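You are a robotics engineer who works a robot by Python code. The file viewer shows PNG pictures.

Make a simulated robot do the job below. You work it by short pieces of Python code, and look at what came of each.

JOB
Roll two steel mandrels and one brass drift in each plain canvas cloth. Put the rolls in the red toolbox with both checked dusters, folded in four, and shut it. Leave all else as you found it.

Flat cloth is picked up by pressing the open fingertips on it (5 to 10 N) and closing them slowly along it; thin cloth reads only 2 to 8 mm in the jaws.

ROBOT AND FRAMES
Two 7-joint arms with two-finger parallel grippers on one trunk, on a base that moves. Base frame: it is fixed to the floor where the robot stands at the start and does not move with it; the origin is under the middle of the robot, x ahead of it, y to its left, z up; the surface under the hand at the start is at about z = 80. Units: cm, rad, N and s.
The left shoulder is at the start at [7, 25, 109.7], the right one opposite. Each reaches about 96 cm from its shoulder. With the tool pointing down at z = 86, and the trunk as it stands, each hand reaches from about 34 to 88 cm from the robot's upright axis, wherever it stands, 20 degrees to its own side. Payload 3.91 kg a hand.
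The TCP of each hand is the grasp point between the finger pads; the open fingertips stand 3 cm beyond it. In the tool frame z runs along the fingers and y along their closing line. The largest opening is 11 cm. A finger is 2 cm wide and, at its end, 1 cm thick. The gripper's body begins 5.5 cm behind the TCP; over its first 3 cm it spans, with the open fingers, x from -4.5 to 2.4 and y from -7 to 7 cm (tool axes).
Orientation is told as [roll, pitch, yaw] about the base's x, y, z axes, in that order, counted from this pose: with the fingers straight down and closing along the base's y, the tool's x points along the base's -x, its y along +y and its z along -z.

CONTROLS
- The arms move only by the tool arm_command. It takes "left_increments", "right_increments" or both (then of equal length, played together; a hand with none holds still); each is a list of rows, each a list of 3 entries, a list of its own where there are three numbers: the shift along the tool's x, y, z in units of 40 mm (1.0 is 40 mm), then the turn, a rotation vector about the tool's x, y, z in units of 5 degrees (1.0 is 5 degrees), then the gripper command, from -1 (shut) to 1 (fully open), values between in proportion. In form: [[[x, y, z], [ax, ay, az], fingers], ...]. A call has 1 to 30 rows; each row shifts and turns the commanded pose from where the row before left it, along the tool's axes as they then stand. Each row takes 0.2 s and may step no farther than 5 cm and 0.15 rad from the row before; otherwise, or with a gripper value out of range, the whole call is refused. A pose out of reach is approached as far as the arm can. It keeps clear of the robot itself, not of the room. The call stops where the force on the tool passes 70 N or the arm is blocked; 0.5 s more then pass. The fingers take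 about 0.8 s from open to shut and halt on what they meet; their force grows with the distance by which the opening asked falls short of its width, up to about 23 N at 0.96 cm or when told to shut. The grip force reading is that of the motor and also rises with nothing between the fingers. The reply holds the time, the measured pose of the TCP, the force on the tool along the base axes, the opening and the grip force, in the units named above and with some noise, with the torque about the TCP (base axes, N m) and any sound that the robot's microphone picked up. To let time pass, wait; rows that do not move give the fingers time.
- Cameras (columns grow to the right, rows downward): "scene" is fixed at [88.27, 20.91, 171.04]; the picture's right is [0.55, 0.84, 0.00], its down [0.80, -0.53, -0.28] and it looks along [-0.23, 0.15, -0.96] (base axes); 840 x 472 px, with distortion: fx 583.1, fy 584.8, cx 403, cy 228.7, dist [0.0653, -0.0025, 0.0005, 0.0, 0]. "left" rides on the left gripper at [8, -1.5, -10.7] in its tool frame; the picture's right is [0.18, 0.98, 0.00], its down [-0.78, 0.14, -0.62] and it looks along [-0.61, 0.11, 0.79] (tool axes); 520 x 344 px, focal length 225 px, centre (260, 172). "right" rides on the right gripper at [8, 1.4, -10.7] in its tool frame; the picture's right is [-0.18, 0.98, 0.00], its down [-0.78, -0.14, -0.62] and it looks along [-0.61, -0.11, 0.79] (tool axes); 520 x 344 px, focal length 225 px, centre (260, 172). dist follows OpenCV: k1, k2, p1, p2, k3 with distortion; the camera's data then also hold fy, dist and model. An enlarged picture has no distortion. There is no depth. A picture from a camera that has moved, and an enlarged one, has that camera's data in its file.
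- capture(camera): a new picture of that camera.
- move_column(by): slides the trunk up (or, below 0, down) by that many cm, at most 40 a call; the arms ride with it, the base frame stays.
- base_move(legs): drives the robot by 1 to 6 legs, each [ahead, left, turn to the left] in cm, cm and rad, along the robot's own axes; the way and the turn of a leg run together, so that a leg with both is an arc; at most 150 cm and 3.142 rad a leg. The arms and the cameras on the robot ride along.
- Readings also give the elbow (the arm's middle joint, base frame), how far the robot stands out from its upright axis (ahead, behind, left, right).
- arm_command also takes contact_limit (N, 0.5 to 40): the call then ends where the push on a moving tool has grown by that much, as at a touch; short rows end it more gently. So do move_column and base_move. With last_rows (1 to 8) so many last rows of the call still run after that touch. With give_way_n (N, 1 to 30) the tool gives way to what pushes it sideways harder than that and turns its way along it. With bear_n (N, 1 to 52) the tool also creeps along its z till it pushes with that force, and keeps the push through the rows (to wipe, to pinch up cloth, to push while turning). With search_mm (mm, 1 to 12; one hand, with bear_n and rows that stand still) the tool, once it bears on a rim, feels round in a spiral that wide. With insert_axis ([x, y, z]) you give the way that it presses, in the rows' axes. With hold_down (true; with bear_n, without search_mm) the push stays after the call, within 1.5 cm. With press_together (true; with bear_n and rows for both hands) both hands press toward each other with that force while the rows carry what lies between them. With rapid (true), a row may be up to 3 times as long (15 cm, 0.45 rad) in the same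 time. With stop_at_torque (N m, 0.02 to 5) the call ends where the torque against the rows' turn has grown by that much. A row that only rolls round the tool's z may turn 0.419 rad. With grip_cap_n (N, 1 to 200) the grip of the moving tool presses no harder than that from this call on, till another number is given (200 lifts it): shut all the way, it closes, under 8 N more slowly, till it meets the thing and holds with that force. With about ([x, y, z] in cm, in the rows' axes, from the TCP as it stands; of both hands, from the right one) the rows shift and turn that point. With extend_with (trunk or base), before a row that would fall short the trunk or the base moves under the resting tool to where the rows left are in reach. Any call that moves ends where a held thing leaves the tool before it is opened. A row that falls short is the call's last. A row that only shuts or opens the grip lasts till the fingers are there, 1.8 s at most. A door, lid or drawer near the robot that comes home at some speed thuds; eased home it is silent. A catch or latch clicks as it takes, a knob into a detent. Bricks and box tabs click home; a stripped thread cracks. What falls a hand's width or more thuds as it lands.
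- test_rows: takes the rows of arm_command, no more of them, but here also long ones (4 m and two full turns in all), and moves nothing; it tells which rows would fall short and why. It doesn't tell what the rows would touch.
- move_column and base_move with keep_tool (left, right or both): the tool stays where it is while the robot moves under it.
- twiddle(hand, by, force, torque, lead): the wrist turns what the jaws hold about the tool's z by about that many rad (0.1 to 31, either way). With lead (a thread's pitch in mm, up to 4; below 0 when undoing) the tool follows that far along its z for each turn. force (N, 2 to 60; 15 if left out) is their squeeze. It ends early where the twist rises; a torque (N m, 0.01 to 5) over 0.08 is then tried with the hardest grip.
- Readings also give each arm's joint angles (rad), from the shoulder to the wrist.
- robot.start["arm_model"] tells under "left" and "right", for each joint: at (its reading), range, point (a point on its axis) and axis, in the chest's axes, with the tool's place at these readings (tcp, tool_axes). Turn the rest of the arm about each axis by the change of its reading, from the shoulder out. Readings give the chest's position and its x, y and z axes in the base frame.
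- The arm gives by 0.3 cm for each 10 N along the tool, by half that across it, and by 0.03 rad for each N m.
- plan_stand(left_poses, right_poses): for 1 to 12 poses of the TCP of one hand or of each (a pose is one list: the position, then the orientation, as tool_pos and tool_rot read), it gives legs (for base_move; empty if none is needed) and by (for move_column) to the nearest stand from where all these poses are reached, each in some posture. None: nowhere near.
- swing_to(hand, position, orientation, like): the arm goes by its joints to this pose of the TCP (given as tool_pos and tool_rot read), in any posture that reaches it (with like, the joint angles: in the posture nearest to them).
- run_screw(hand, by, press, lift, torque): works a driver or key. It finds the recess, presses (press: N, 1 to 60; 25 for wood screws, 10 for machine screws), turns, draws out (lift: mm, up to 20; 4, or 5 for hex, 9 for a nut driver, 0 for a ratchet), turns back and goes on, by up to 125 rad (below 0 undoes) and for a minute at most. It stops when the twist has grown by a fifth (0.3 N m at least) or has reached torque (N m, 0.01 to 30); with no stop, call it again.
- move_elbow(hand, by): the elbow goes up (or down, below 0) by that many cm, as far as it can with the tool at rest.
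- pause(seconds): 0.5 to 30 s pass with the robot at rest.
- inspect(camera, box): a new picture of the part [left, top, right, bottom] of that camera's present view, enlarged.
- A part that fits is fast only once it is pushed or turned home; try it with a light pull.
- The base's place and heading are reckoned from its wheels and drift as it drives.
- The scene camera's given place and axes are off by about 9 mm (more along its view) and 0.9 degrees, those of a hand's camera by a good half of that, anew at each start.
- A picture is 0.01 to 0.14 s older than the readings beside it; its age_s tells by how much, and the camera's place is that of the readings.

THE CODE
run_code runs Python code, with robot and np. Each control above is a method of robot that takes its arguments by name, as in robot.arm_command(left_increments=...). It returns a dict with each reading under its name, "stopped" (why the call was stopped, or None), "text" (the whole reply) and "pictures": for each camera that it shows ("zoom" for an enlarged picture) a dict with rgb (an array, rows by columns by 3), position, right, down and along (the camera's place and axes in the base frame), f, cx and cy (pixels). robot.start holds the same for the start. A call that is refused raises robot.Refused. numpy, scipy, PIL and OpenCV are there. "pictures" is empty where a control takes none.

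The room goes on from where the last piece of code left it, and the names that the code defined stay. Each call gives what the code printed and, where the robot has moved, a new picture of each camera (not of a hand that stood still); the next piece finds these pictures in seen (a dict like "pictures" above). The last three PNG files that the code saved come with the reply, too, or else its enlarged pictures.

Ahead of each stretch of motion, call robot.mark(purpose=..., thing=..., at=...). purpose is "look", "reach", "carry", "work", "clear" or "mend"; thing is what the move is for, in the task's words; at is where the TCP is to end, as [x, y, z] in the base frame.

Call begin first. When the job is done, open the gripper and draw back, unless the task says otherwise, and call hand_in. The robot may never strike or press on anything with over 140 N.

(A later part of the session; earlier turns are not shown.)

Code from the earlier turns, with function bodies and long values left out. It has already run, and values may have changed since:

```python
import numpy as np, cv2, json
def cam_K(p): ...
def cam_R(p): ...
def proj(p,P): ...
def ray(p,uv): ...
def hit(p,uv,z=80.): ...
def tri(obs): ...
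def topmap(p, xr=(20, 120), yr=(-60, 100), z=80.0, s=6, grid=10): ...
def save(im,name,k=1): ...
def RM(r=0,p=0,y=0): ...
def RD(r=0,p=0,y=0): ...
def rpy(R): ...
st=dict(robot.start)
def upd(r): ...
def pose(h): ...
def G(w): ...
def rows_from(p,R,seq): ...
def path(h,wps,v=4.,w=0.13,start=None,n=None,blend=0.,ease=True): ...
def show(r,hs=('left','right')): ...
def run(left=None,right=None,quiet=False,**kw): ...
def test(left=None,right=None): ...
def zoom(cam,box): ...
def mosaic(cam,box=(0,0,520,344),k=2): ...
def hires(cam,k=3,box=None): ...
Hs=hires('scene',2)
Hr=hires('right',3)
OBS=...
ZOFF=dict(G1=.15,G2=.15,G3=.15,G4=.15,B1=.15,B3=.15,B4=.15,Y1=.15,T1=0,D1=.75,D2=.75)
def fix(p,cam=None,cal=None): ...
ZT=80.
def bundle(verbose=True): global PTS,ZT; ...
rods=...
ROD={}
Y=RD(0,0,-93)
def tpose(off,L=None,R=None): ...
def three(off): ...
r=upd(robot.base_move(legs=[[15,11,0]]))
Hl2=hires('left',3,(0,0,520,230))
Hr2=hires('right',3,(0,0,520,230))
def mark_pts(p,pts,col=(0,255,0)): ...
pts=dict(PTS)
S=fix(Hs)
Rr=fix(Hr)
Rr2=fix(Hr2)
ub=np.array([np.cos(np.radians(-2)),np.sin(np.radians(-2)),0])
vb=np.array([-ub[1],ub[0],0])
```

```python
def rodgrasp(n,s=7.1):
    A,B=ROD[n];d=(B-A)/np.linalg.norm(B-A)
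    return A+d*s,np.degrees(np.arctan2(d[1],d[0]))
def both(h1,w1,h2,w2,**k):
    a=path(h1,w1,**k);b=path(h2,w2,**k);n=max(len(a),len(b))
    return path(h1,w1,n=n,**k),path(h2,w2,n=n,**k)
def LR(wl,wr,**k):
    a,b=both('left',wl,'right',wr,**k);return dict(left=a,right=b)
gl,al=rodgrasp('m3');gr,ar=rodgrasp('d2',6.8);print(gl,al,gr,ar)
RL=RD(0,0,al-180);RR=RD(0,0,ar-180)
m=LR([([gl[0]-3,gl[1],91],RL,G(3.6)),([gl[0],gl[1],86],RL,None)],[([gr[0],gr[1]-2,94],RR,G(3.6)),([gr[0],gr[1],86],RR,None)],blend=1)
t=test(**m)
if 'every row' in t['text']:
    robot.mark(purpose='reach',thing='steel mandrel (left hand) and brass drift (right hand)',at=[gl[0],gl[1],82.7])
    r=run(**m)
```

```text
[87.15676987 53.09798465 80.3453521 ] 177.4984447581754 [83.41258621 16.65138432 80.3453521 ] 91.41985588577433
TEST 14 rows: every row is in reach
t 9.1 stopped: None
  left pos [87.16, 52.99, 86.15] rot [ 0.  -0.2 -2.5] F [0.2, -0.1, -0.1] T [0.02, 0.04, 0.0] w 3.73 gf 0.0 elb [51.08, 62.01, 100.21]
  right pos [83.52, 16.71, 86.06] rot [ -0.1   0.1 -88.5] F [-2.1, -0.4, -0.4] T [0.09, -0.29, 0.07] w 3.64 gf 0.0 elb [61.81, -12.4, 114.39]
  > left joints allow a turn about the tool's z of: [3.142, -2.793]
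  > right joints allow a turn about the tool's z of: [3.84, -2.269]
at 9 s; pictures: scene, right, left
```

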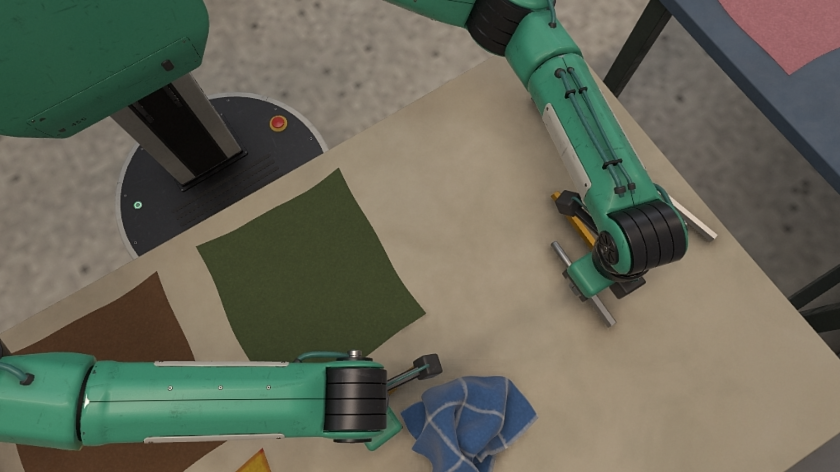

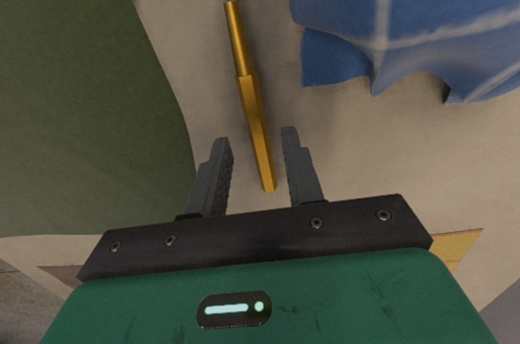

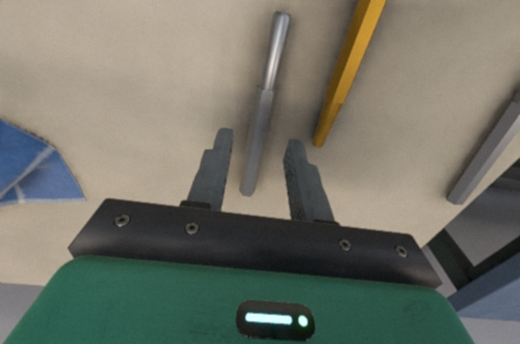

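```python
L=fix(seen['left'],'left');R_=fix(seen['right'],'right')
a=hit(L,[(282,14),(247,192)],ZT+.75);b=hit(R_,[(232,2),(269,189)],ZT+.75);print(np.round(a,2),np.round(b,2))
yl=np.interp(gl[0],a[:,0],a[:,1]);xr=np.interp(gr[1],b[::-1,1],b[::-1,0]);print(yl,xr)
F0={h:np.array(st[h+'_wrist_force']) for h in ('left','right')}
robot.mark(purpose='reach',thing='steel mandrel (left hand) and brass drift (right hand)',at=[gl[0],yl,82.7])
r=run(**LR([([gl[0],yl,82.3],RL,None)],[([xr,gr[1],82.3],RR,None)],n=9),contact_limit=4)
print({h:np.array(st[h+'_wrist_force'])-F0[h] for h in F0})
```

```text
[[79.57 53.32 80.35]
 [94.44 52.73 80.35]] [[83.45 24.78 80.35]
 [83.64  9.77 80.35]]
53.020350006972635 83.5572963557269
Traceback (most recent call last):
  File "code16", line 7, in <module>
    r=run(**LR([([gl[0],yl,82.3],RL,None)],[([xr,gr[1],82.3],RR,None)],n=9),contact_limit=4)
            ~~^^^^^^^^^^^^^^^^^^^^^^^^^^^^^^^^^^^^^^^^^^^^^^^^^^^^^^^^^^^^^
  File "code15", line 9, in LR
    a,b=both('left',wl,'right',wr,**k);return dict(left=a,right=b)
        ~~~~^^^^^^^^^^^^^^^^^^^^^^^^^^
  File "code15", line 7, in both
    return path(h1,w1,n=n,**k),path(h2,w2,n=n,**k)
           ~~~~^^^^^^^^^^^^^^^
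TypeError: path() got multiple values for keyword argument 'n'
at 9 s; pictures: none, as the robot has not moved
```

```python
def both(h1,w1,h2,w2,n=None,**k):
    n=n or max(len(path(h1,w1,**k)),len(path(h2,w2,**k)))
    return path(h1,w1,n=n,**k),path(h2,w2,n=n,**k)
r=run(**LR([([gl[0],yl,82.3],RL,None)],[([xr,gr[1],82.3],RR,None)],n=9),contact_limit=4)
print({h:np.array(st[h+'_wrist_force'])-F0[h] for h in F0})
```

```text
t 11.4 stopped: stopped in row 9 (right hand): the force on the tool changed by as much as was asked; the commanded pose now lies on the row's line, as far along as the tool got
  left pos [87.15, 53.02, 82.93] rot [ 0.   0.2 -2.5] F [-0.4, 0.0, 0.2] T [0.0, -0.07, 0.0] w 3.73 gf 0.0 elb [50.9, 61.7, 98.91]
  right pos [83.58, 16.63, 82.93] rot [ -0.1   0.1 -88.5] F [0.3, 0.3, 0.7] T [-0.01, -0.04, 0.0] w 3.64 gf 0.9 elb [61.9, -12.11, 112.72]
  > left joints allow a turn about the tool's z of: [3.142, -2.793]
  > right joints allow a turn about the tool's z of: [3.84, -2.269]
  > stopped in row 9 (right hand): the force on the tool changed by as much as was asked; the commanded pose now lies on the row's line, as far along as the tool got
{'left': array([-0.6,  0.1,  0.3]), 'right': array([2.4, 0.7, 1.1])}
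at 11 s; pictures: scene, right, left
```

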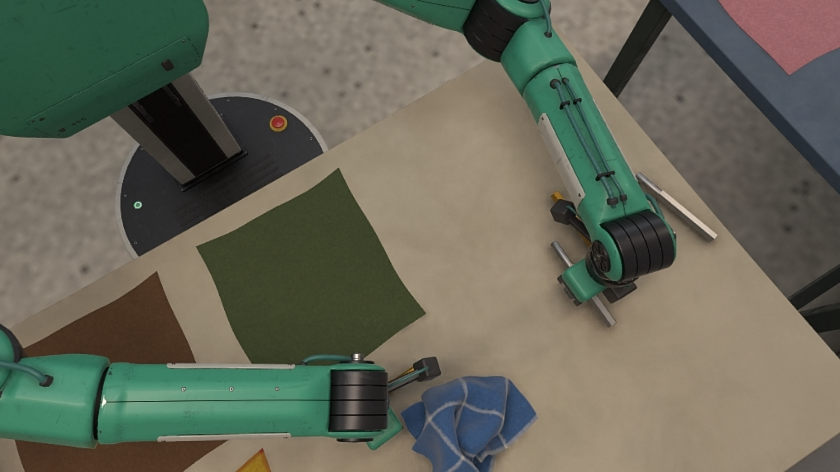

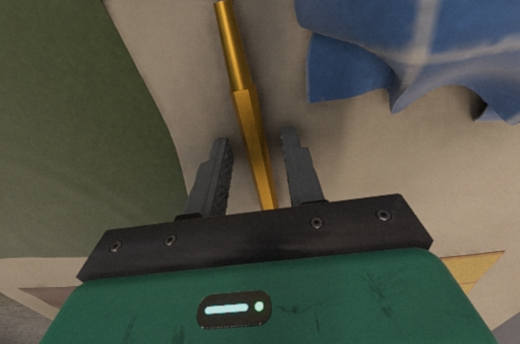

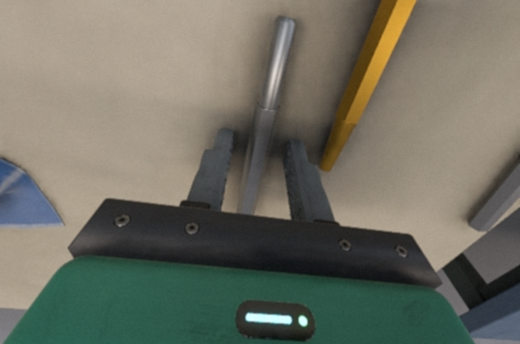

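```python
def hold(h,g,n=1,dz=0.):
    p,R=pose(h);return [(p+[0,0,dz],R,g)]*n
r=run(left=hold('left',-1,4,0.05),right=hold('right',-1,4,0.1))
robot.mark(purpose='carry',thing='steel mandrel to the green cloth, brass drift to the brown cloth',at=[68,18.2,83.2])
pl,_=pose('left');pr,_=pose('right')
r=run(**LR([(pl+[-1,-1,6],None,None)],[(pr+[-1,-1,6],None,None)],v=3))
```

```text
t 12.3 stopped: None
  left pos [87.19, 53.04, 82.96] rot [ 0.   0.3 -2.5] F [-0.7, 0.3, 0.2] T [0.0, -0.04, -0.01] w 1.55 gf 23.4 elb [50.91, 61.59, 98.99]
  right pos [83.57, 16.58, 82.99] rot [ -0.2   0.  -88.5] F [-0.4, -0.1, 0.1] T [-0.01, 0.02, 0.0] w 1.55 gf 23.2 elb [61.9, -12.18, 112.8]
  > left joints allow a turn about the tool's z of: [3.142, -2.793]
  > right joints allow a turn about the tool's z of: [3.84, -2.269]
t 13.6 stopped: None
  left pos [86.13, 52.04, 89.02] rot [ 0.   0.3 -2.5] F [-0.1, 0.0, -1.7] T [0.01, -0.01, -0.01] w 1.55 gf 22.6 elb [50.98, 62.29, 100.9]
  right pos [82.56, 15.68, 89.04] rot [ -0.2   0.  -88.5] F [0.0, -0.1, -1.7] T [0.03, 0.01, 0.0] w 1.55 gf 22.9 elb [61.51, -14.29, 116.51]
  > left joints allow a turn about the tool's z of: [3.316, -2.793]
  > right joints allow a turn about the tool's z of: [3.84, -2.443]
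at 14 s; pictures: scene, right, left
```

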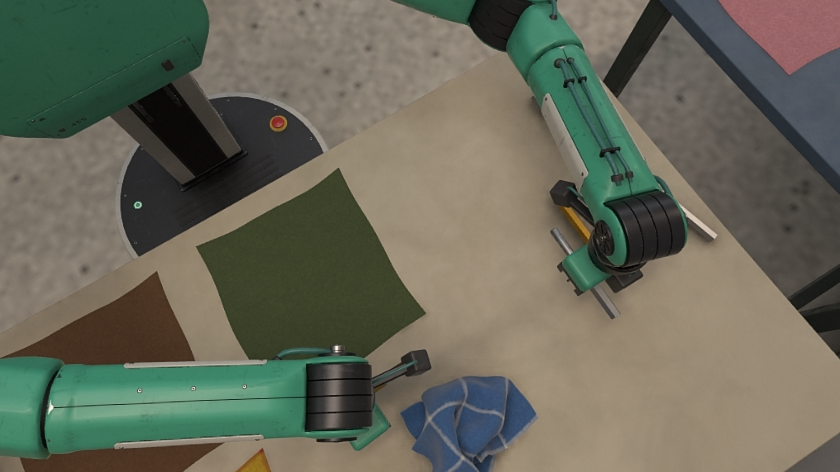

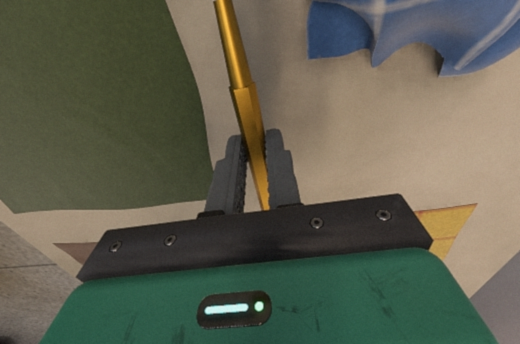

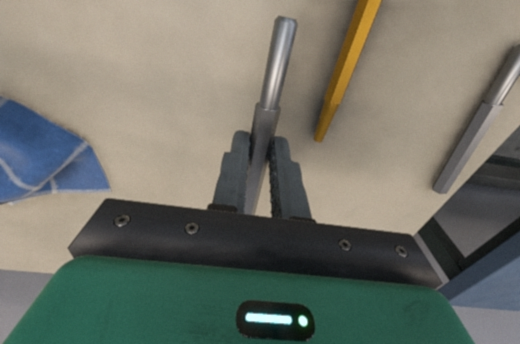

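```python
UC=np.array([np.cos(np.radians(-3)),np.sin(np.radians(-3)),0]);VC=np.array([-UC[1],UC[0],0])
CG=np.array([62.7,18.4,0]);CB=np.array([61.65,-14.5,0])
def cp(C,u,v,z): return C+u*UC+v*VC+[0,0,z]
tl=cp(CG,5.8,-.3,0);tr=cp(CB,5.8,-.65,0)
m=LR([(tl+[1,4,89],Y,None),(tl+[0,0,84.3],Y,None)],[(tr+[1,4,89],Y,None),(tr+[0,0,84.3],Y,None)],blend=1,v=3.5)
t=test(**m)
if 'every row' in t['text']:
    r=run(**m)
    r=run(**LR([(tl+[0,0,83.0],Y,None)],[(tr+[0,0,83.0],Y,None)],n=5,ease=False),contact_limit=4)
```

```text
TEST 15 rows: every row is in reach
t 17.7 stopped: None
  left pos [68.46, 17.79, 84.19] rot [  0.1  -0.1 -93.1] F [0.2, -0.3, -1.3] T [0.04, 0.03, 0.01] w 1.55 gf 23.1 elb [56.7, 52.79, 98.39]
  right pos [67.31, -15.43, 84.23] rot [  0.2  -0.1 -93.2] F [0.1, -0.3, -1.9] T [0.04, 0.01, 0.0] w 1.55 gf 22.8 elb [47.59, -43.71, 117.38]
  > left joints allow a turn about the tool's z of: [2.618, -3.316]
  > right joints allow a turn about the tool's z of: [3.491, -2.443]
t 19.5 stopped: stopped in row 5 (right hand): the force on the tool changed by as much as was asked; the commanded pose now lies on the row's line, as far along as the tool got
  left pos [68.5, 17.84, 83.05] rot [  0.1  -0.1 -93.1] F [0.1, -0.1, -1.8] T [0.01, 0.01, 0.0] w 1.55 gf 22.8 elb [56.49, 52.89, 97.81]
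  right pos [67.42, -15.45, 83.08] rot [  0.2  -0.1 -93.2] F [-0.1, 0.0, -1.7] T [0.01, 0.0, 0.01] w 1.55 gf 23.2 elb [47.89, -43.6, 116.9]
  > left joints allow a turn about the tool's z of: [2.618, -3.316]
  > right joints allow a turn about the tool's z of: [3.491, -2.443]
  > stopped in row 5 (right hand): the force on the tool changed by as much as was asked; the commanded pose now lies on the row's line, as far along as the tool got
at 20 s; pictures: scene, right, left
```

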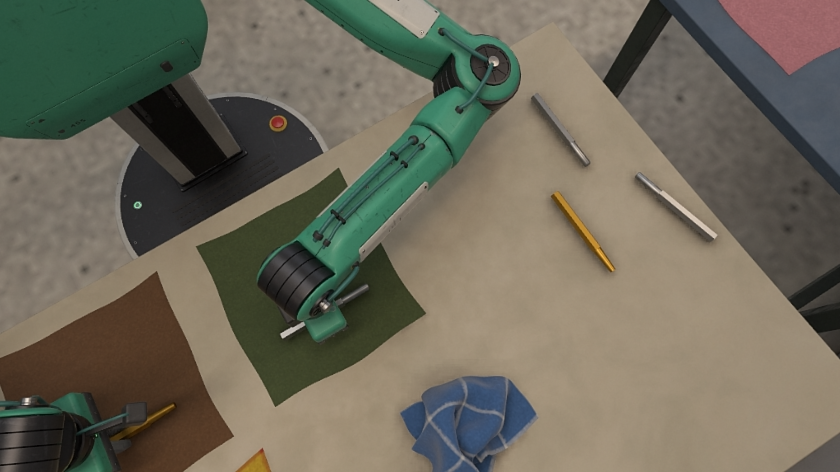

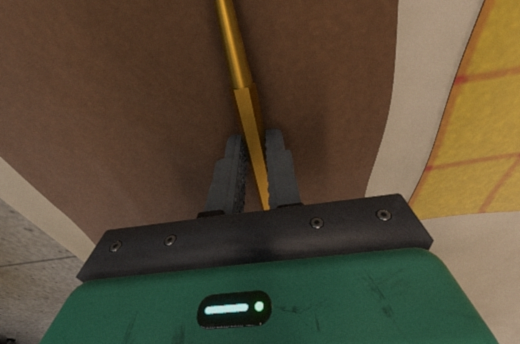

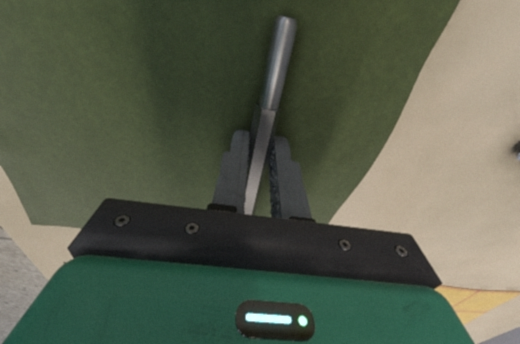

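```python
robot.mark(purpose='clear',thing='steel mandrel and brass drift on the cloths',at=[68.5,17.8,88])
r=run(left=hold('left',G(3.2),2),right=hold('right',G(3.2),2),quiet=True)
gl,al=rodgrasp('m2');RL=RD(0,0,al+180)
R4=RD(15,0,-93.8);g4=np.array([47.2,-58.3,80.65])
h4=g4-R4[:,2]*7.5
pl,_=pose('left');pr,_=pose('right')
m=LR([(pl+[0,0,5],Y,None),(pl+[3,6,8],Y,None),([gl[0]-2,gl[1]-4,90],RL,G(3.6)),([gl[0],gl[1],86],RL,None)],
     [(pr+[0,0,5],Y,None),([60,-21,96],Y,None),([47,-38,98],R4,None),(g4-R4[:,2]*15+[0,2,0],R4,None),(h4,R4,None)],blend=.8)
t=test(**m)
if 'every row' in t['text']:
    robot.mark(purpose='reach',thing='steel mandrels',at=[gl[0],gl[1],83])
    r=run(**m)
```

```text
TEST 20 rows: every row is in reach
t 24.7 stopped: None
  left pos [85.27, 73.14, 86.1] rot [ 0.   0.3 10.6] F [-0.3, 0.5, -0.4] T [-0.05, -0.06, -0.01] w 3.55 gf 0.1 elb [48.9, 65.39, 104.71]
  right pos [45.47, -58.21, 87.74] rot [ 14.9   0.3 -93.7] F [-0.3, 0.0, -0.1] T [0.0, -0.02, 0.01] w 3.24 gf 0.2 elb [5.01, -48.91, 100.0]
  > left joints allow a turn about the tool's z of: [2.967, -2.967]
  > right joints allow a turn about the tool's z of: [4.887, -1.222]
at 25 s; pictures: scene, right, left
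```

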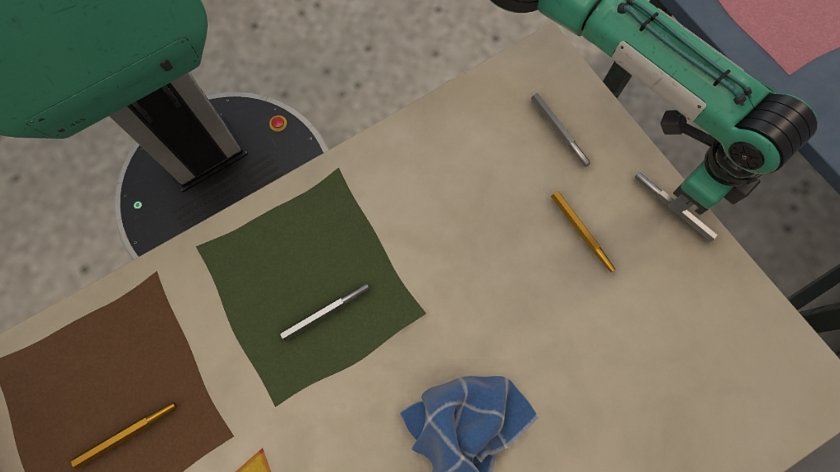

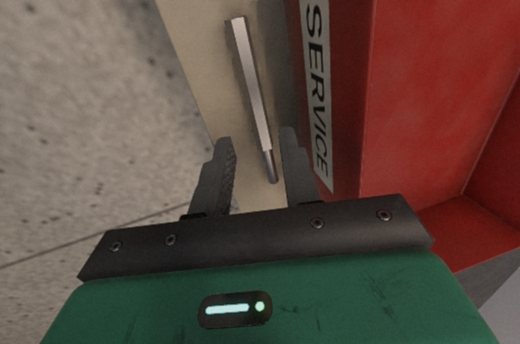

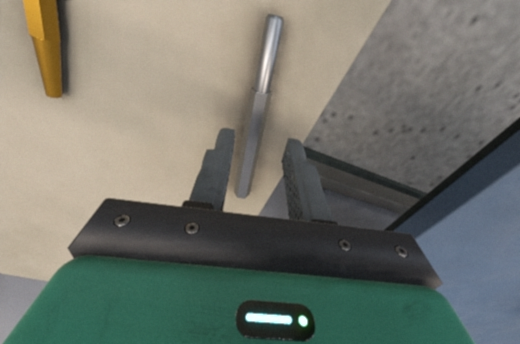

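```python
L=fix(seen['left'],'left');R_=fix(seen['right'],'right')
a=hit(L,[(274,17),(241,195)],ZT+.75);b=hit(R_,[(234,19),(274,182)],ZT+.75);print(np.round(a,2),np.round(b,2))
print('wall rim',np.round(hit(R_,[(376,0),(368,100),(360,195)],90.),2),'wall foot',np.round(hit(R_,[(284,0),(297,100),(306,160)],ZT),2))
print('table edge',np.round(hit(R_,[(155,0),(211,140)],ZT),2))
save(hires('right',2,(130,0,520,230))['rgb'],'a.png')
```

```text
[[78.04 71.34 80.35]
 [92.87 74.07 80.35]] [[ 47.76 -51.17  80.35]
 [ 47.35 -66.2   80.35]]
wall rim [[ 51.42 -51.43  90.  ]
 [ 51.29 -55.15  90.  ]
 [ 51.06 -61.28  90.  ]] wall foot [[ 51.71 -51.06  79.6 ]
 [ 51.55 -58.53  79.6 ]
 [ 51.54 -65.48  79.6 ]]
table edge [[ 43.28 -48.96  79.6 ]
 [ 42.91 -59.4   79.6 ]]
at 25 s; pictures: a.png
```

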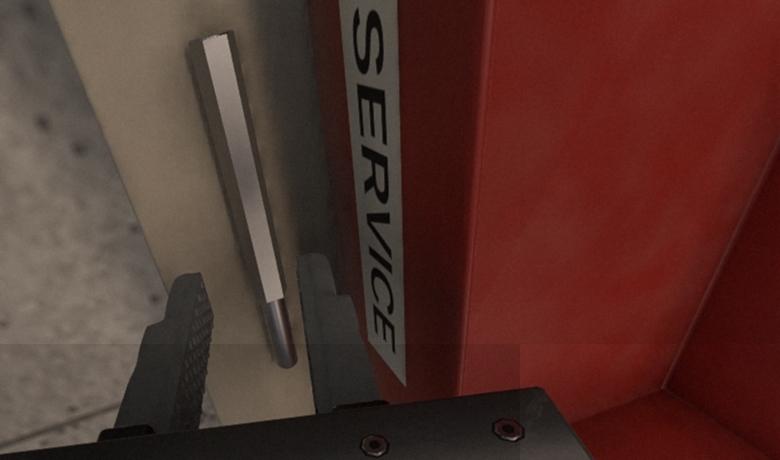

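```python
R4=RD(16,0,-91.6);g4=np.array([47.5,-58.3,80.65]);t4=g4-R4[:,2]*2.75
gl=np.array([85.85,72.8,82.8])
robot.mark(purpose='reach',thing='steel mandrels',at=t4.tolist())
r=run(**LR([(gl,RL,None)],[(t4-R4[:,2]*2,R4,G(2.7)),(t4,R4,None)],n=10),contact_limit=5)
```

```text
t 27.4 stopped: stopped in row 10 (right hand): the force on the tool changed by as much as was asked; the commanded pose now lies on the row's line, as far along as the tool got
  left pos [85.88, 72.78, 82.9] rot [ 0.2 -0.3 10.6] F [0.1, 0.0, -0.1] T [0.0, 0.01, 0.0] w 3.55 gf 0.0 elb [49.4, 64.68, 103.3]
  right pos [46.67, -58.23, 83.56] rot [ 15.9   0.1 -91.6] F [0.1, -0.1, 0.3] T [0.01, 0.02, 0.0] w 2.65 gf 0.0 elb [5.31, -49.1, 99.89]
  > left joints allow a turn about the tool's z of: [2.967, -2.967]
  > right joints allow a turn about the tool's z of: [5.061, -1.222]
  > stopped in row 10 (right hand): the force on the tool changed by as much as was asked; the commanded pose now lies on the row's line, as far along as the tool got
at 27 s; pictures: scene, right, left
```

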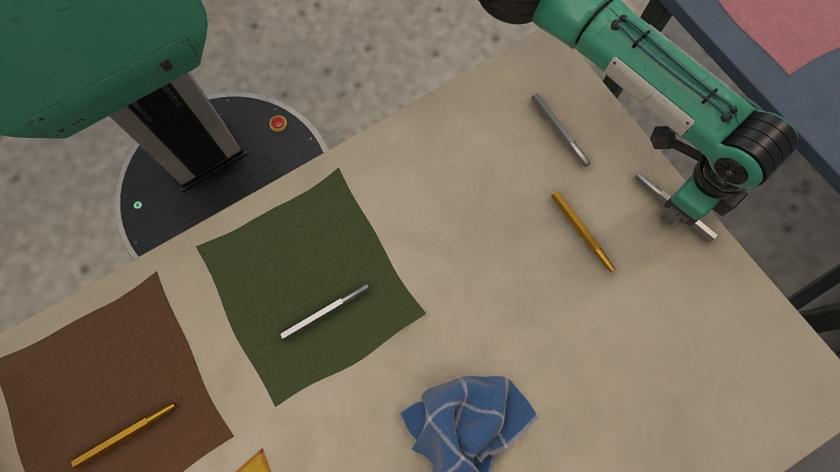

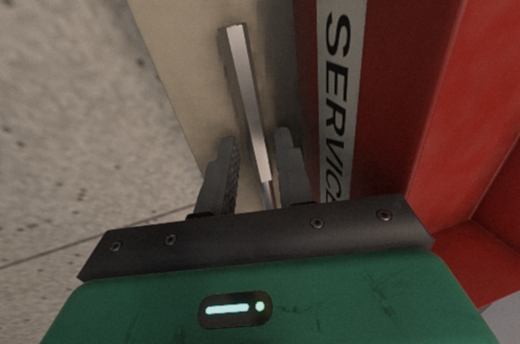

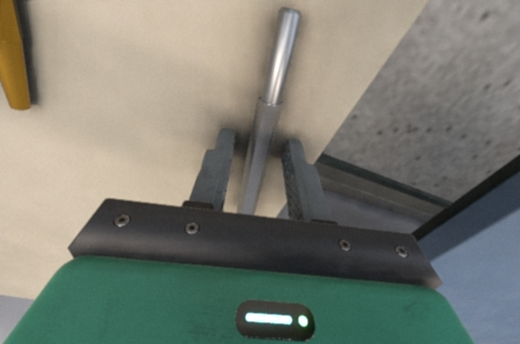

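```python
pr,Rr_=pose('right')
r=run(left=hold('left',-1,5,0.0),right=[(pr+[0,0,-.04],Rr_,G(2.2)),(pr+[0,0,-.1],Rr_,G(1.8)),(pr+[0,0,-.14],Rr_,G(1.3)),(pr+[0,0,-.14],Rr_,-1),(pr+[0,0,-.14],Rr_,-1)])
if st['right_gripper_width']>1.2 and st['left_gripper_width']>1.2:
    robot.mark(purpose='carry',thing='steel mandrels to the green and the brown cloth',at=cp(CG,3,0,83.1).tolist())
    pl,_=pose('left');pr,_=pose('right')
    r=run(**LR([(pl+[-.5,-.5,3],None,None)],[(pr+[-.7,0,2.5],None,None)],n=3))
```

```text
t 28.8 stopped: None
  left pos [85.91, 72.82, 82.92] rot [ 0.2 -0.3 10.6] F [0.1, 0.0, 0.3] T [-0.02, 0.06, 0.0] w 1.55 gf 22.9 elb [49.5, 64.59, 103.32]
  right pos [46.6, -58.32, 83.55] rot [ 16.4  -0.2 -91.7] F [-0.3, -1.3, 4.2] T [-0.03, -0.03, -0.04] w 1.46 gf 21.2 elb [5.21, -49.01, 99.89]
  > left joints allow a turn about the tool's z of: [2.967, -2.967]
  > right joints allow a turn about the tool's z of: [5.061, -1.222]
t 29.9 stopped: None
  left pos [85.43, 72.3, 85.93] rot [ 0.3 -0.2 10.6] F [0.1, 0.2, -1.8] T [-0.03, 0.03, 0.0] w 1.55 gf 23.4 elb [48.61, 65.61, 104.41]
  right pos [45.97, -58.34, 85.94] rot [ 16.2  -0.1 -91.6] F [0.0, 0.3, -1.8] T [-0.05, 0.01, -0.02] w 1.37 gf 19.4 elb [4.8, -48.8, 99.91]
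  > left joints allow a turn about the tool's z of: [2.967, -2.967]
  > right joints allow a turn about the tool's z of: [4.887, -1.222]
at 30 s; pictures: scene, right, left
```

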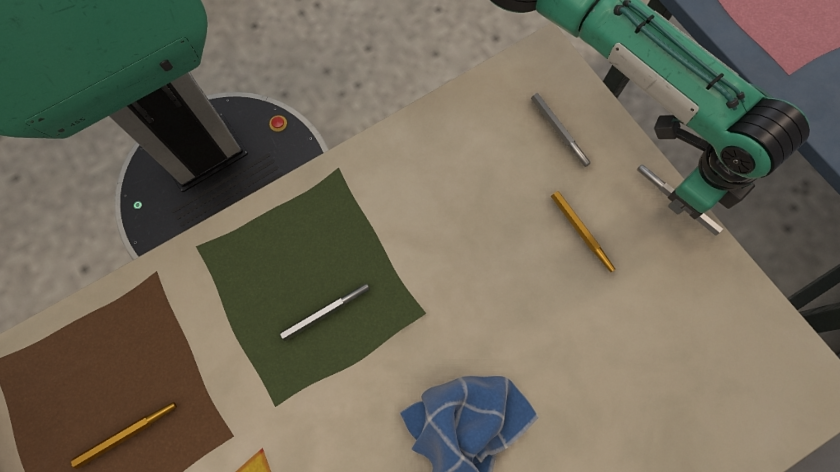

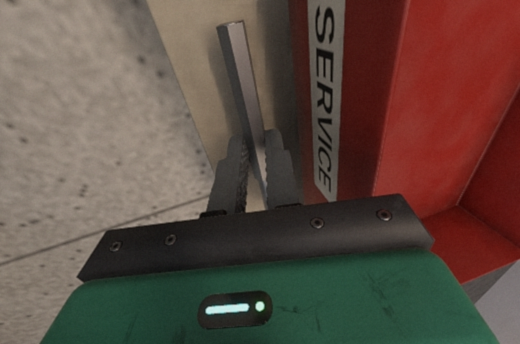

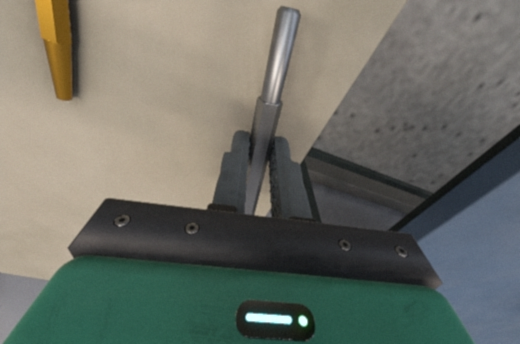

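```python
def cl(C,P):
    P=np.atleast_2d(P)-C;return np.round(np.c_[P@UC,P@VC],2)
Sc=fix(seen['scene'],'scene')
print(cl(CG,hit(Sc,[(281.5,336.5),(368,287)],ZT+.9)),cl(CB,hit(Sc,[(72,465),(175,405)],ZT+.9)))
tl=cp(CG,2.95,-.4,0)
R5=RD(20,0,-93);tr=cp(CB,3.25,.4,80.9)-R5[:,2]*2.9
pl,_=pose('left');pr,Rr_=pose('right')
m=LR([(pl+[-3,-5,4],None,None),(tl+[0,4,89],Y,None),(tl+[0,0,84.6],Y,None)],
     [(pr-Rr_[:,2]*6,None,None),([45,-50,97],None,None),([53,-32,98],R5,None),(tr+[-1,-2,9],R5,None),(tr+[0,0,1.6],R5,None)],blend=1,v=3.5)
t=test(**m)
if 'every row' in t['text']:
    r=run(**m)
    r=run(**LR([(tl+[0,0,83.0],Y,None)],[(tr+[0,0,0],R5,None)],n=6,ease=False),contact_limit=4)
```

```text
[[ 5.72 -7.63]
 [ 5.9   7.32]] [[ 5.65 -7.63]
 [ 5.78  7.66]]
TEST 19 rows: every row is in reach
t 34.3 stopped: None
  left pos [65.43, 17.87, 84.68] rot [  0.1   0.  -93.2] F [0.3, -0.4, -1.2] T [0.04, 0.05, 0.01] w 1.55 gf 23.2 elb [56.49, 53.7, 99.09]
  right pos [63.8, -14.26, 85.09] rot [ 19.8   0.  -92.9] F [0.3, -0.1, -1.7] T [0.0, 0.07, 0.0] w 1.37 gf 18.9 elb [44.0, -47.3, 112.31]
  > left joints allow a turn about the tool's z of: [2.793, -3.316]
  > right joints allow a turn about the tool's z of: [3.316, -2.967]
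t 36.0 stopped: None
  left pos [65.64, 17.82, 83.03] rot [  0.    0.  -92.7] F [-0.3, -0.1, -1.8] T [0.02, -0.02, 0.0] w 1.55 gf 23.2 elb [56.3, 53.58, 98.2]
  right pos [64.03, -14.21, 83.61] rot [ 19.8   0.  -93. ] F [-0.4, 0.2, -1.8] T [-0.04, -0.05, -0.01] w 1.37 gf 19.1 elb [44.39, -47.1, 111.61]
  > left joints allow a turn about the tool's z of: [2.793, -3.316]
  > right joints allow a turn about the tool's z of: [3.316, -2.967]
at 36 s; pictures: scene, right, left
```

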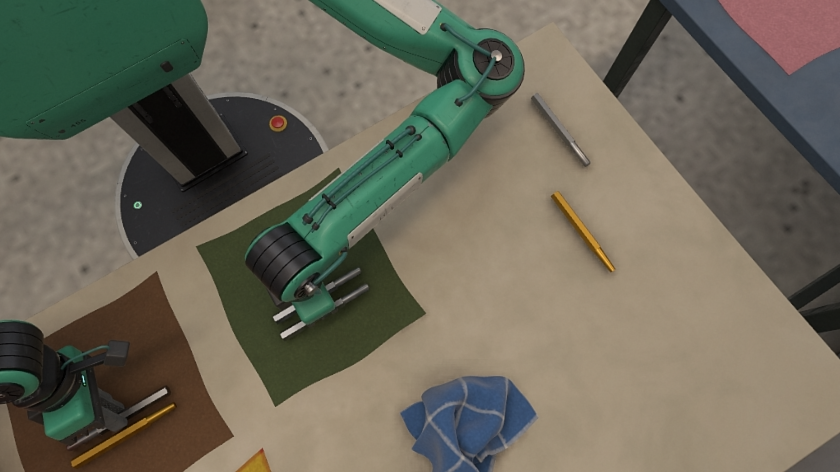

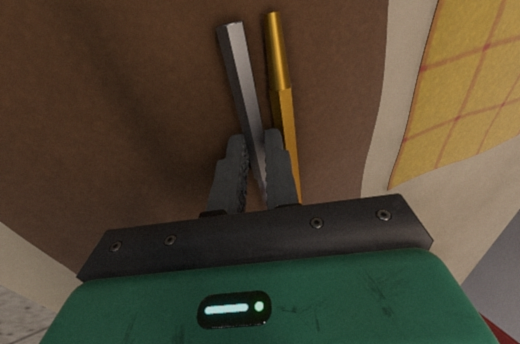

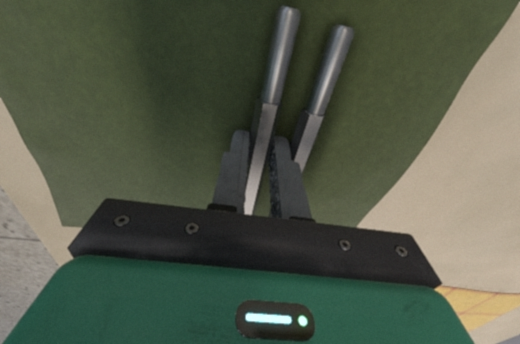

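```python
pl,Rl_=pose('left');pr,Rr_=pose('right')
robot.mark(purpose='clear',thing='steel mandrels on the cloths',at=(pl+[0,0,5]).tolist())
r=run(left=[(pl+[0,0,-.12],Rl_,G(1.2)),(pl+[-.1,0,-.12],Rl_,G(2.05)),(pl+[-.18,0,-.1],Rl_,G(2.05)),(pl+[-.18,0,.2],Rl_,G(2.05))],
      right=[(pr+[0,0,-.08],Rr_,G(1.0)),(pr+[-.05,0,0],Rr_,G(2.0)),(pr+[-.1,0,.05],Rr_,G(2.0)),(pr+[-.2,0,.35],Rr_,G(2.0))],quiet=True)
gl,al=rodgrasp('m1');RL=RD(0,0,al)
pl,_=pose('left');pr,_=pose('right')
m=LR([(pl+[0,0,4],Y,None),(pl+[0,6,7.5],Y,None),([gl[0],gl[1]-4,90],RL,G(3.6)),([gl[0],gl[1],86],RL,None)],
     [(pr-Rr_[:,2]*5,None,None),([60,-24,97],None,None),([58,-37,101],RD(5,0,-93),G(3.4))],blend=.8)
t=test(**m)
if 'every row' in t['text']:
    robot.mark(purpose='reach',thing='steel mandrel',at=[gl[0],gl[1],83])
    r=run(**m)
```

```text
TEST 18 rows: every row is in reach
t 42.0 stopped: None
  left pos [64.21, 66.48, 85.7] rot [-0.4  0.  -1.9] F [-0.5, 0.4, -0.5] T [-0.04, -0.06, -0.01] w 3.56 gf 0.0 elb [28.1, 75.59, 107.29]
  right pos [57.99, -36.98, 100.98] rot [  5.2  -0.2 -93.1] F [-0.2, 0.0, -0.3] T [0.01, -0.05, -0.01] w 3.26 gf 0.1 elb [24.5, -53.88, 110.41]
  > left joints allow a turn about the tool's z of: [3.142, -2.618]
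  > right joints allow a turn about the tool's z of: [3.84, -1.92]
at 42 s; pictures: scene, right, left
```

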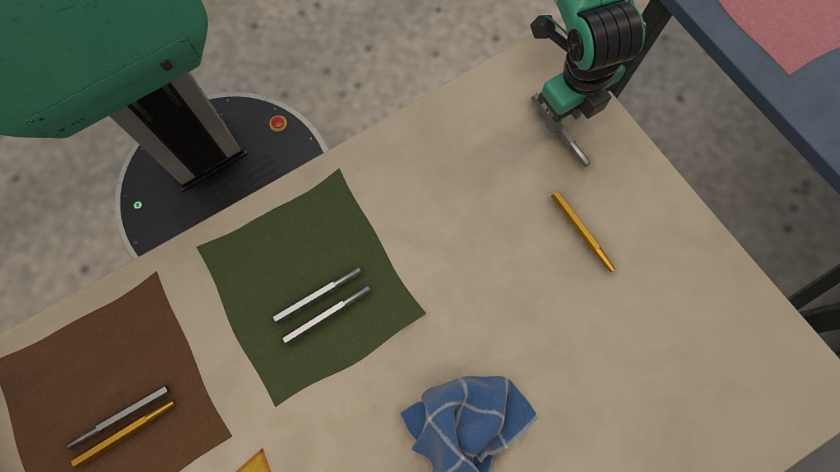

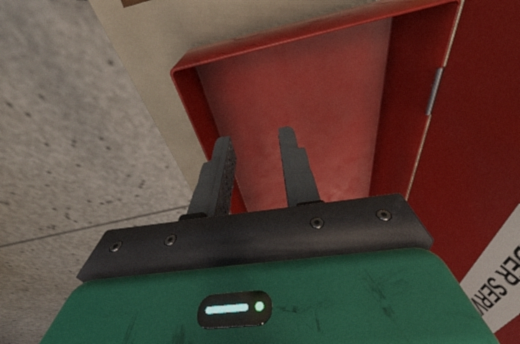

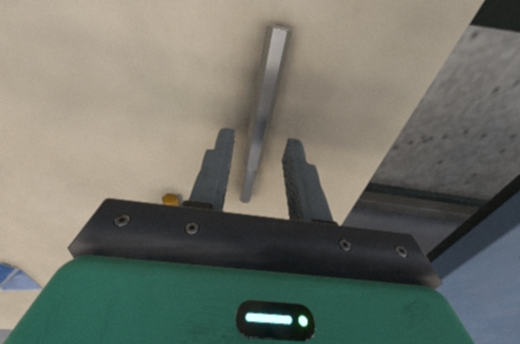

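```python
BOXV=fix(hires('right',2,(60,0,520,230)))
L=fix(seen['left'],'left');a=hit(L,[(279,27),(245,200)],ZT+.75);print(np.round(a,2))
Sc=fix(seen['scene'],'scene')
g=cl(CG,hit(Sc,[(274,319),(360,270),(284,340.5),(369,288.5)],ZT+.9));b=cl(CB,hit(Sc,[(67,446),(167,389),(72,464.5),(174,403)],ZT+.9));print(g,b)
d=(a[1]-a[0])/np.linalg.norm(a[1]-a[0]);gl=a[0]+d*7.1;gl[2]=83.1
r=run(left=path('left',[(gl,RL,None)],n=4)+[(gl,RL,-1)]*4)
tl=cp(CB,b[:,0].mean(),.3,0)
if st['left_gripper_width']>1.2:
    sq=path('left',[(gl+[0,-1,5],None,None),([66,20,91],Y,None),(tl+[0,2,89],Y,None),(tl+[0,0,85.6],Y,None)],blend=1,v=4)
    t=test(left=sq)
    if 'every row' in t['text']:
        robot.mark(purpose='carry',thing='steel mandrel to the brown cloth',at=(tl+[0,0,84.2]).tolist())
        r=run(left=sq)
```

```text
[[57.2  66.6  80.35]
 [72.13 66.15 80.35]]
[[ 2.79 -7.42]
 [ 2.92  7.57]
 [ 6.45 -7.58]
 [ 6.18  7.33]] [[ 2.94 -7.36]
 [ 3.13  7.56]
 [ 5.59 -7.61]
 [ 5.45  7.64]]
t 44.3 stopped: None
  left pos [64.32, 66.37, 83.11] rot [ 0.  -0.1 -1.9] F [-0.7, 0.9, -0.4] T [-0.03, -0.06, -0.01] w 1.55 gf 23.1 elb [28.43, 75.5, 106.8]
  > left joints allow a turn about the tool's z of: [3.142, -2.618]
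TEST 24 rows: every row is in reach
t 49.7 stopped: None
  left pos [66.21, -14.52, 85.47] rot [  0.4   0.1 -92.6] F [0.1, -0.1, -1.9] T [0.01, 0.01, 0.0] w 1.55 gf 23.5 elb [59.09, 22.09, 103.01]
  > left joints allow a turn about the tool's z of: [2.793, -3.142]
at 50 s; pictures: scene, left, 145_zoom.png, 146_zoom.png, 147_zoom.png
```

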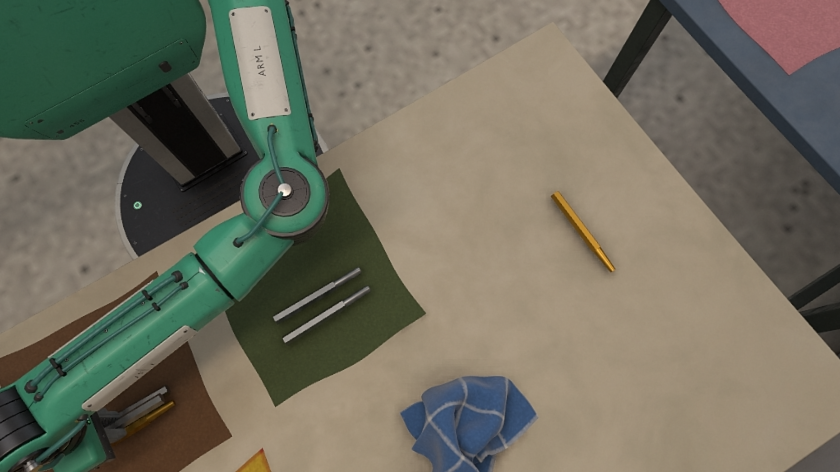

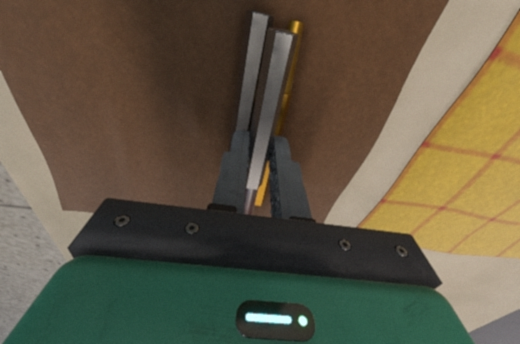

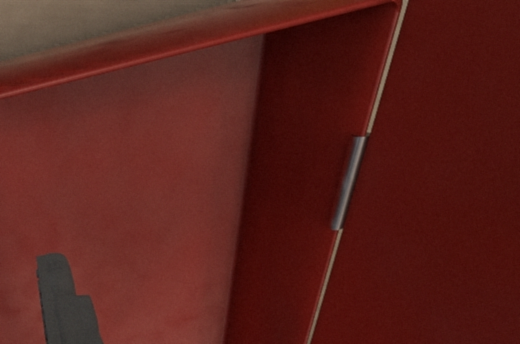

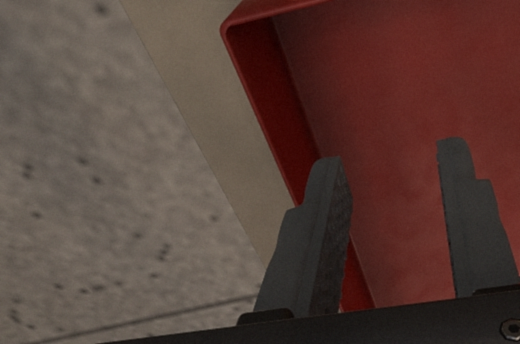

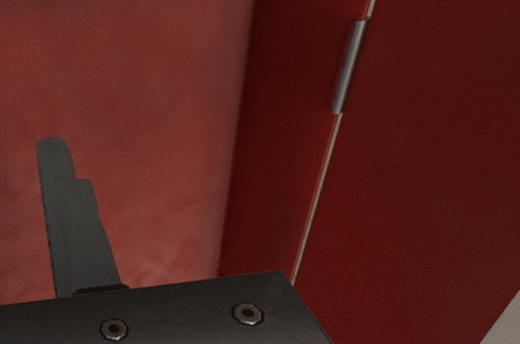

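```python
r=run(left=path('left',[(tl+[0,0,84.2],Y,None)],n=5,ease=False),contact_limit=3)
robot.mark(purpose='clear',thing='steel mandrel on the brown cloth',at=(tl+[0,0,89]).tolist())
r=run(left=hold('left',G(1.2),1,.05)+hold('left',G(2.1),3,.1),quiet=True)
gl,al=rodgrasp('d1',6.8);RL=RD(0,0,al)
pl,_=pose('left')
sq=path('left',[(pl+[0,1,5],Y,None),([71,20,91],Y,None),([gl[0],gl[1]-4,90],RL,G(3.6)),([gl[0],gl[1],86],RL,None)],blend=1)
t=test(left=sq)
if 'every row' in t['text']:
    robot.mark(purpose='reach',thing='brass drift',at=[gl[0],gl[1],83.1])
    r=run(left=sq)
save(zoom('scene',[40,365,200,472])['rgb'],'a.png')
```

```text
t 51.5 stopped: stopped in row 5 (left hand): the force on the tool changed by as much as was asked; the commanded pose now lies on the row's line, as far along as the tool got
  left pos [65.9, -14.48, 84.26] rot [ -0.4   0.1 -93.1] F [0.1, 0.1, 0.0] T [0.02, -0.03, 0.01] w 1.55 gf 22.8 elb [59.01, 22.2, 102.19]
  > left joints allow a turn about the tool's z of: [2.793, -3.316]
  > stopped in row 5 (left hand): the force on the tool changed by as much as was asked; the commanded pose now lies on the row's line, as far along as the tool got
TEST 25 rows: every row is in reach
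t 59.2 stopped: None
  left pos [79.88, 58.5, 85.94] rot [ 0.1 -0.1 -1.9] F [-0.5, 0.5, -0.4] T [-0.06, -0.07, 0.0] w 3.56 gf 0.1 elb [44.0, 69.1, 103.79]
  > left joints allow a turn about the tool's z of: [3.316, -2.618]
at 59 s; pictures: scene, left, a.png
```

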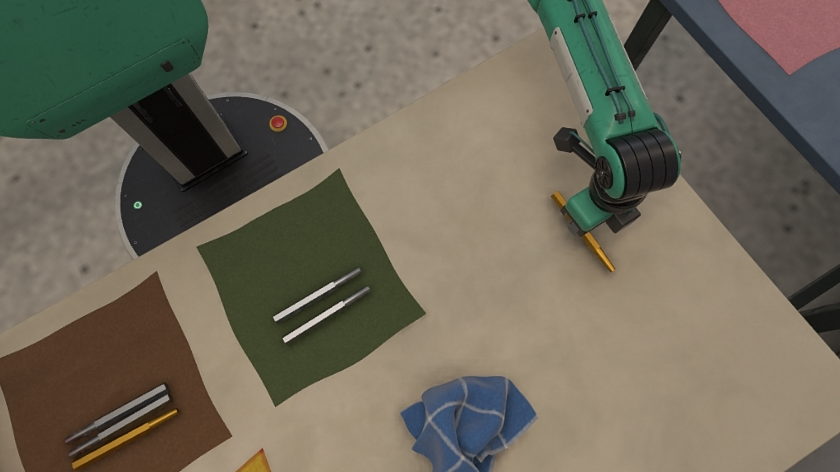

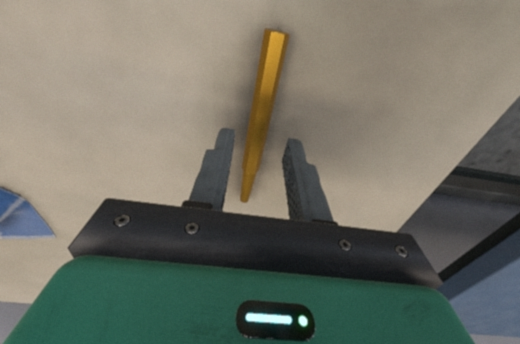

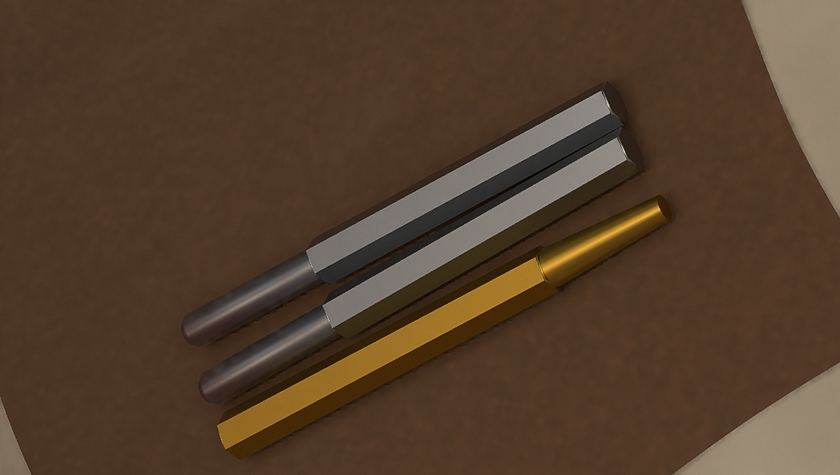

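```python
L=fix(seen['left'],'left');a=hit(L,[(276,31),(244,200)],ZT+.75);print(np.round(a,2))
d=(a[1]-a[0])/np.linalg.norm(a[1]-a[0]);gl=a[0]+d*6.9;gl[2]=83.15
r=run(left=path('left',[(gl,RL,None)],n=4)+[(gl,RL,-1)]*4)
tl=cp(CG,4.58,.55,0)
if st['left_gripper_width']>1.2:
    sq=path('left',[(gl+[-1,-2,5],None,None),(tl+[1,4,89],Y,None),(tl+[0,0,85.6],Y,None)],blend=1,v=4)
    robot.mark(purpose='carry',thing='brass drift to the green cloth',at=(tl+[0,0,84.2]).tolist())
    r=run(left=sq,quiet=True)
    r=run(left=path('left',[(tl+[0,0,84.0],Y,None)],n=5,ease=False),contact_limit=3)
```

```text
[[73.15 58.52 80.35]
 [88.08 58.1  80.35]]
t 61.4 stopped: None
  left pos [80.03, 58.27, 83.18] rot [ 0.1  0.  -1.9] F [-0.8, 1.0, 0.0] T [-0.05, -0.05, -0.01] w 1.55 gf 22.7 elb [44.22, 68.79, 102.71]
  > left joints allow a turn about the tool's z of: [3.316, -2.618]
t 67.5 stopped: stopped in row 5 (left hand): the force on the tool changed by as much as was asked; the commanded pose now lies on the row's line, as far along as the tool got
  left pos [67.31, 18.64, 84.25] rot [ -0.2  -0.1 -92.9] F [0.3, 0.4, -0.5] T [0.03, 0.04, -0.01] w 1.55 gf 23.3 elb [56.6, 54.19, 100.39]
  > left joints allow a turn about the tool's z of: [2.618, -3.316]
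  > stopped in row 5 (left hand): the force on the tool changed by as much as was asked; the commanded pose now lies on the row's line, as far along as the tool got
at 68 s; pictures: scene, left
```

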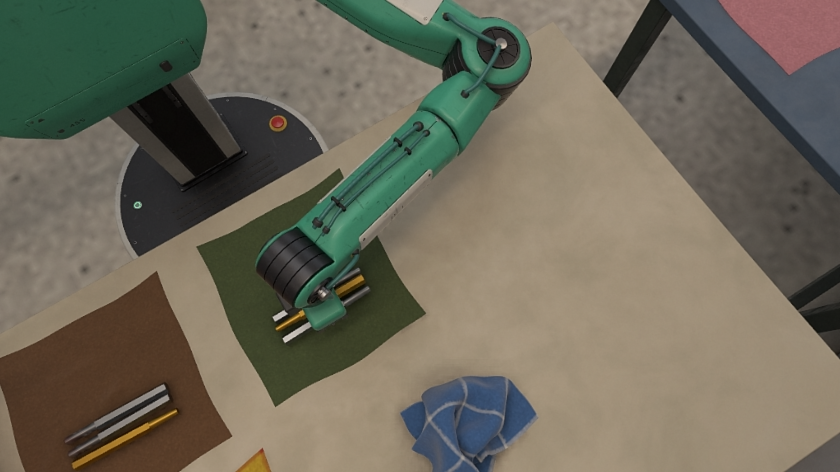

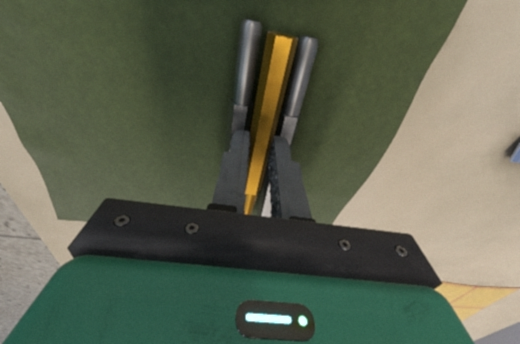

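```python
robot.mark(purpose='clear',thing='brass drift on the green cloth',at=(tl+[0,0,87]).tolist())
r=run(left=hold('left',G(1.2),1,.1)+hold('left',G(2.1),3,.15),quiet=True)
pl,_=pose('left');pr,_=pose('right')
hl=cp(CG,11.8,8.5,0);hr=cp(CG,11.65,-8.5,0)
m=LR([(pl+[0,0,3.5],Y,None),(hl+[0,0,88],Y,G(3.4)),(hl+[0,0,85],Y,None)],[([64,-20,98],Y,G(3.4)),(hr+[0,-3,90],Y,None),(hr+[0,0,85],Y,None)],blend=.8)
t=test(**m)
if 'every row' in t['text']:
    robot.mark(purpose='reach',thing='far edge of the green canvas cloth',at=(hl+[0,0,83]).tolist())
    r=run(**m)
```

```text
TEST 15 rows: every row is in reach
t 72.8 stopped: None
  left pos [74.9, 26.26, 84.98] rot [  0.1   0.1 -93. ] F [0.0, 0.1, 0.0] T [-0.01, 0.0, 0.0] w 3.26 gf 0.0 elb [54.9, 57.6, 101.7]
  right pos [73.87, 9.44, 85.02] rot [  0.2  -0.1 -93.2] F [0.0, -0.2, 0.1] T [0.05, -0.03, -0.02] w 3.26 gf 0.1 elb [60.59, -24.59, 111.62]
  > left joints allow a turn about the tool's z of: [2.443, -3.665]
  > right joints allow a turn about the tool's z of: [3.316, -2.618]
at 73 s; pictures: scene, right, left
```

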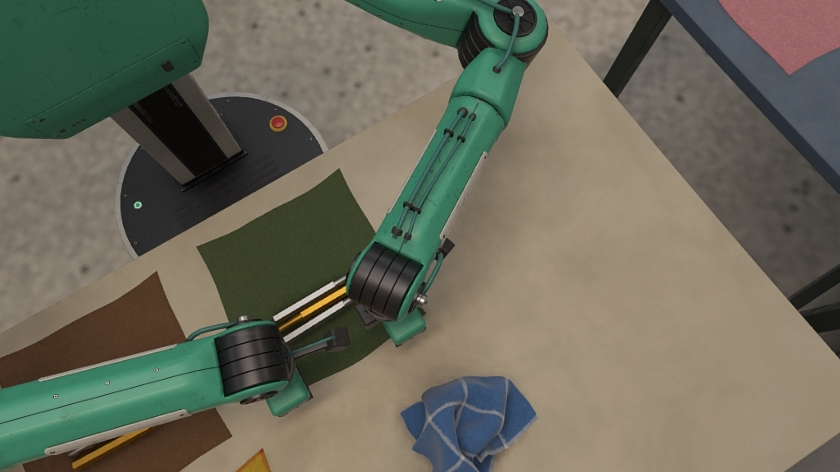

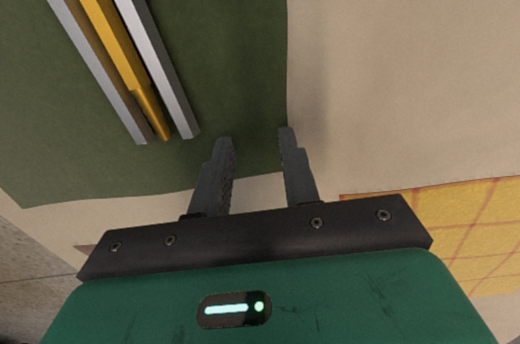

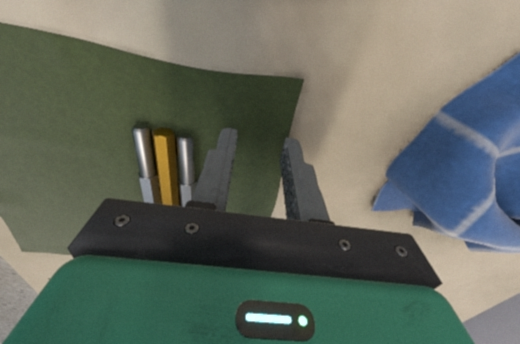

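```python
L=fix(seen['left'],'left');R_=fix(seen['right'],'right')
print(cl(CG,hit(L,[(303,79),(293,120),(279,190)],ZT+.1)),cl(CG,hit(R_,[(288,40),(287,115)],ZT+.1)))
print('rods',cl(CG,hit(L,[(141,130),(163,131),(185,140)],ZT+.85)),cl(CG,hit(R_,[(141,143),(166,139),(192,137)],ZT+.85)))
hl=cp(CG,11.7,8.5,0);hr=cp(CG,11.55,-8.5,0)
r=run(**LR([(hl+[0,0,83.15],Y,None)],[(hr+[0,0,83.15],Y,None)],n=3),quiet=True)
robot.mark(purpose='work',thing='pinch the far edge of the green canvas cloth',at=(hl+[-1.5,0,82.9]).tolist())
r=run(left=hold('left',G(3.4),4),right=hold('right',G(3.4),4),bear_n=7)
```

```text
[[14.07 12.77]
 [14.21  9.73]
 [14.85  2.45]] [[14.81 -2.8 ]
 [14.19 -7.75]]
rods [[3.02 7.21]
 [4.64 7.42]
 [6.26 6.93]] [[ 2.57 -7.59]
 [ 4.66 -7.63]
 [ 6.72 -7.84]]
t 74.9 stopped: None
  left pos [74.8, 26.21, 82.89] rot [  0.    0.1 -93. ] F [-1.4, 0.3, 8.5] T [0.02, 0.22, 0.0] w 3.28 gf 0.1 elb [54.7, 57.49, 100.61]
  right pos [73.79, 9.3, 83.05] rot [  0.    0.2 -92.7] F [-0.1, -0.4, 8.1] T [-0.05, -0.18, -0.01] w 3.26 gf 0.0 elb [60.61, -24.6, 110.41]
  > left joints allow a turn about the tool's z of: [2.443, -3.665]
  > right joints allow a turn about the tool's z of: [3.316, -2.618]
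at 75 s; pictures: scene, right, left
```

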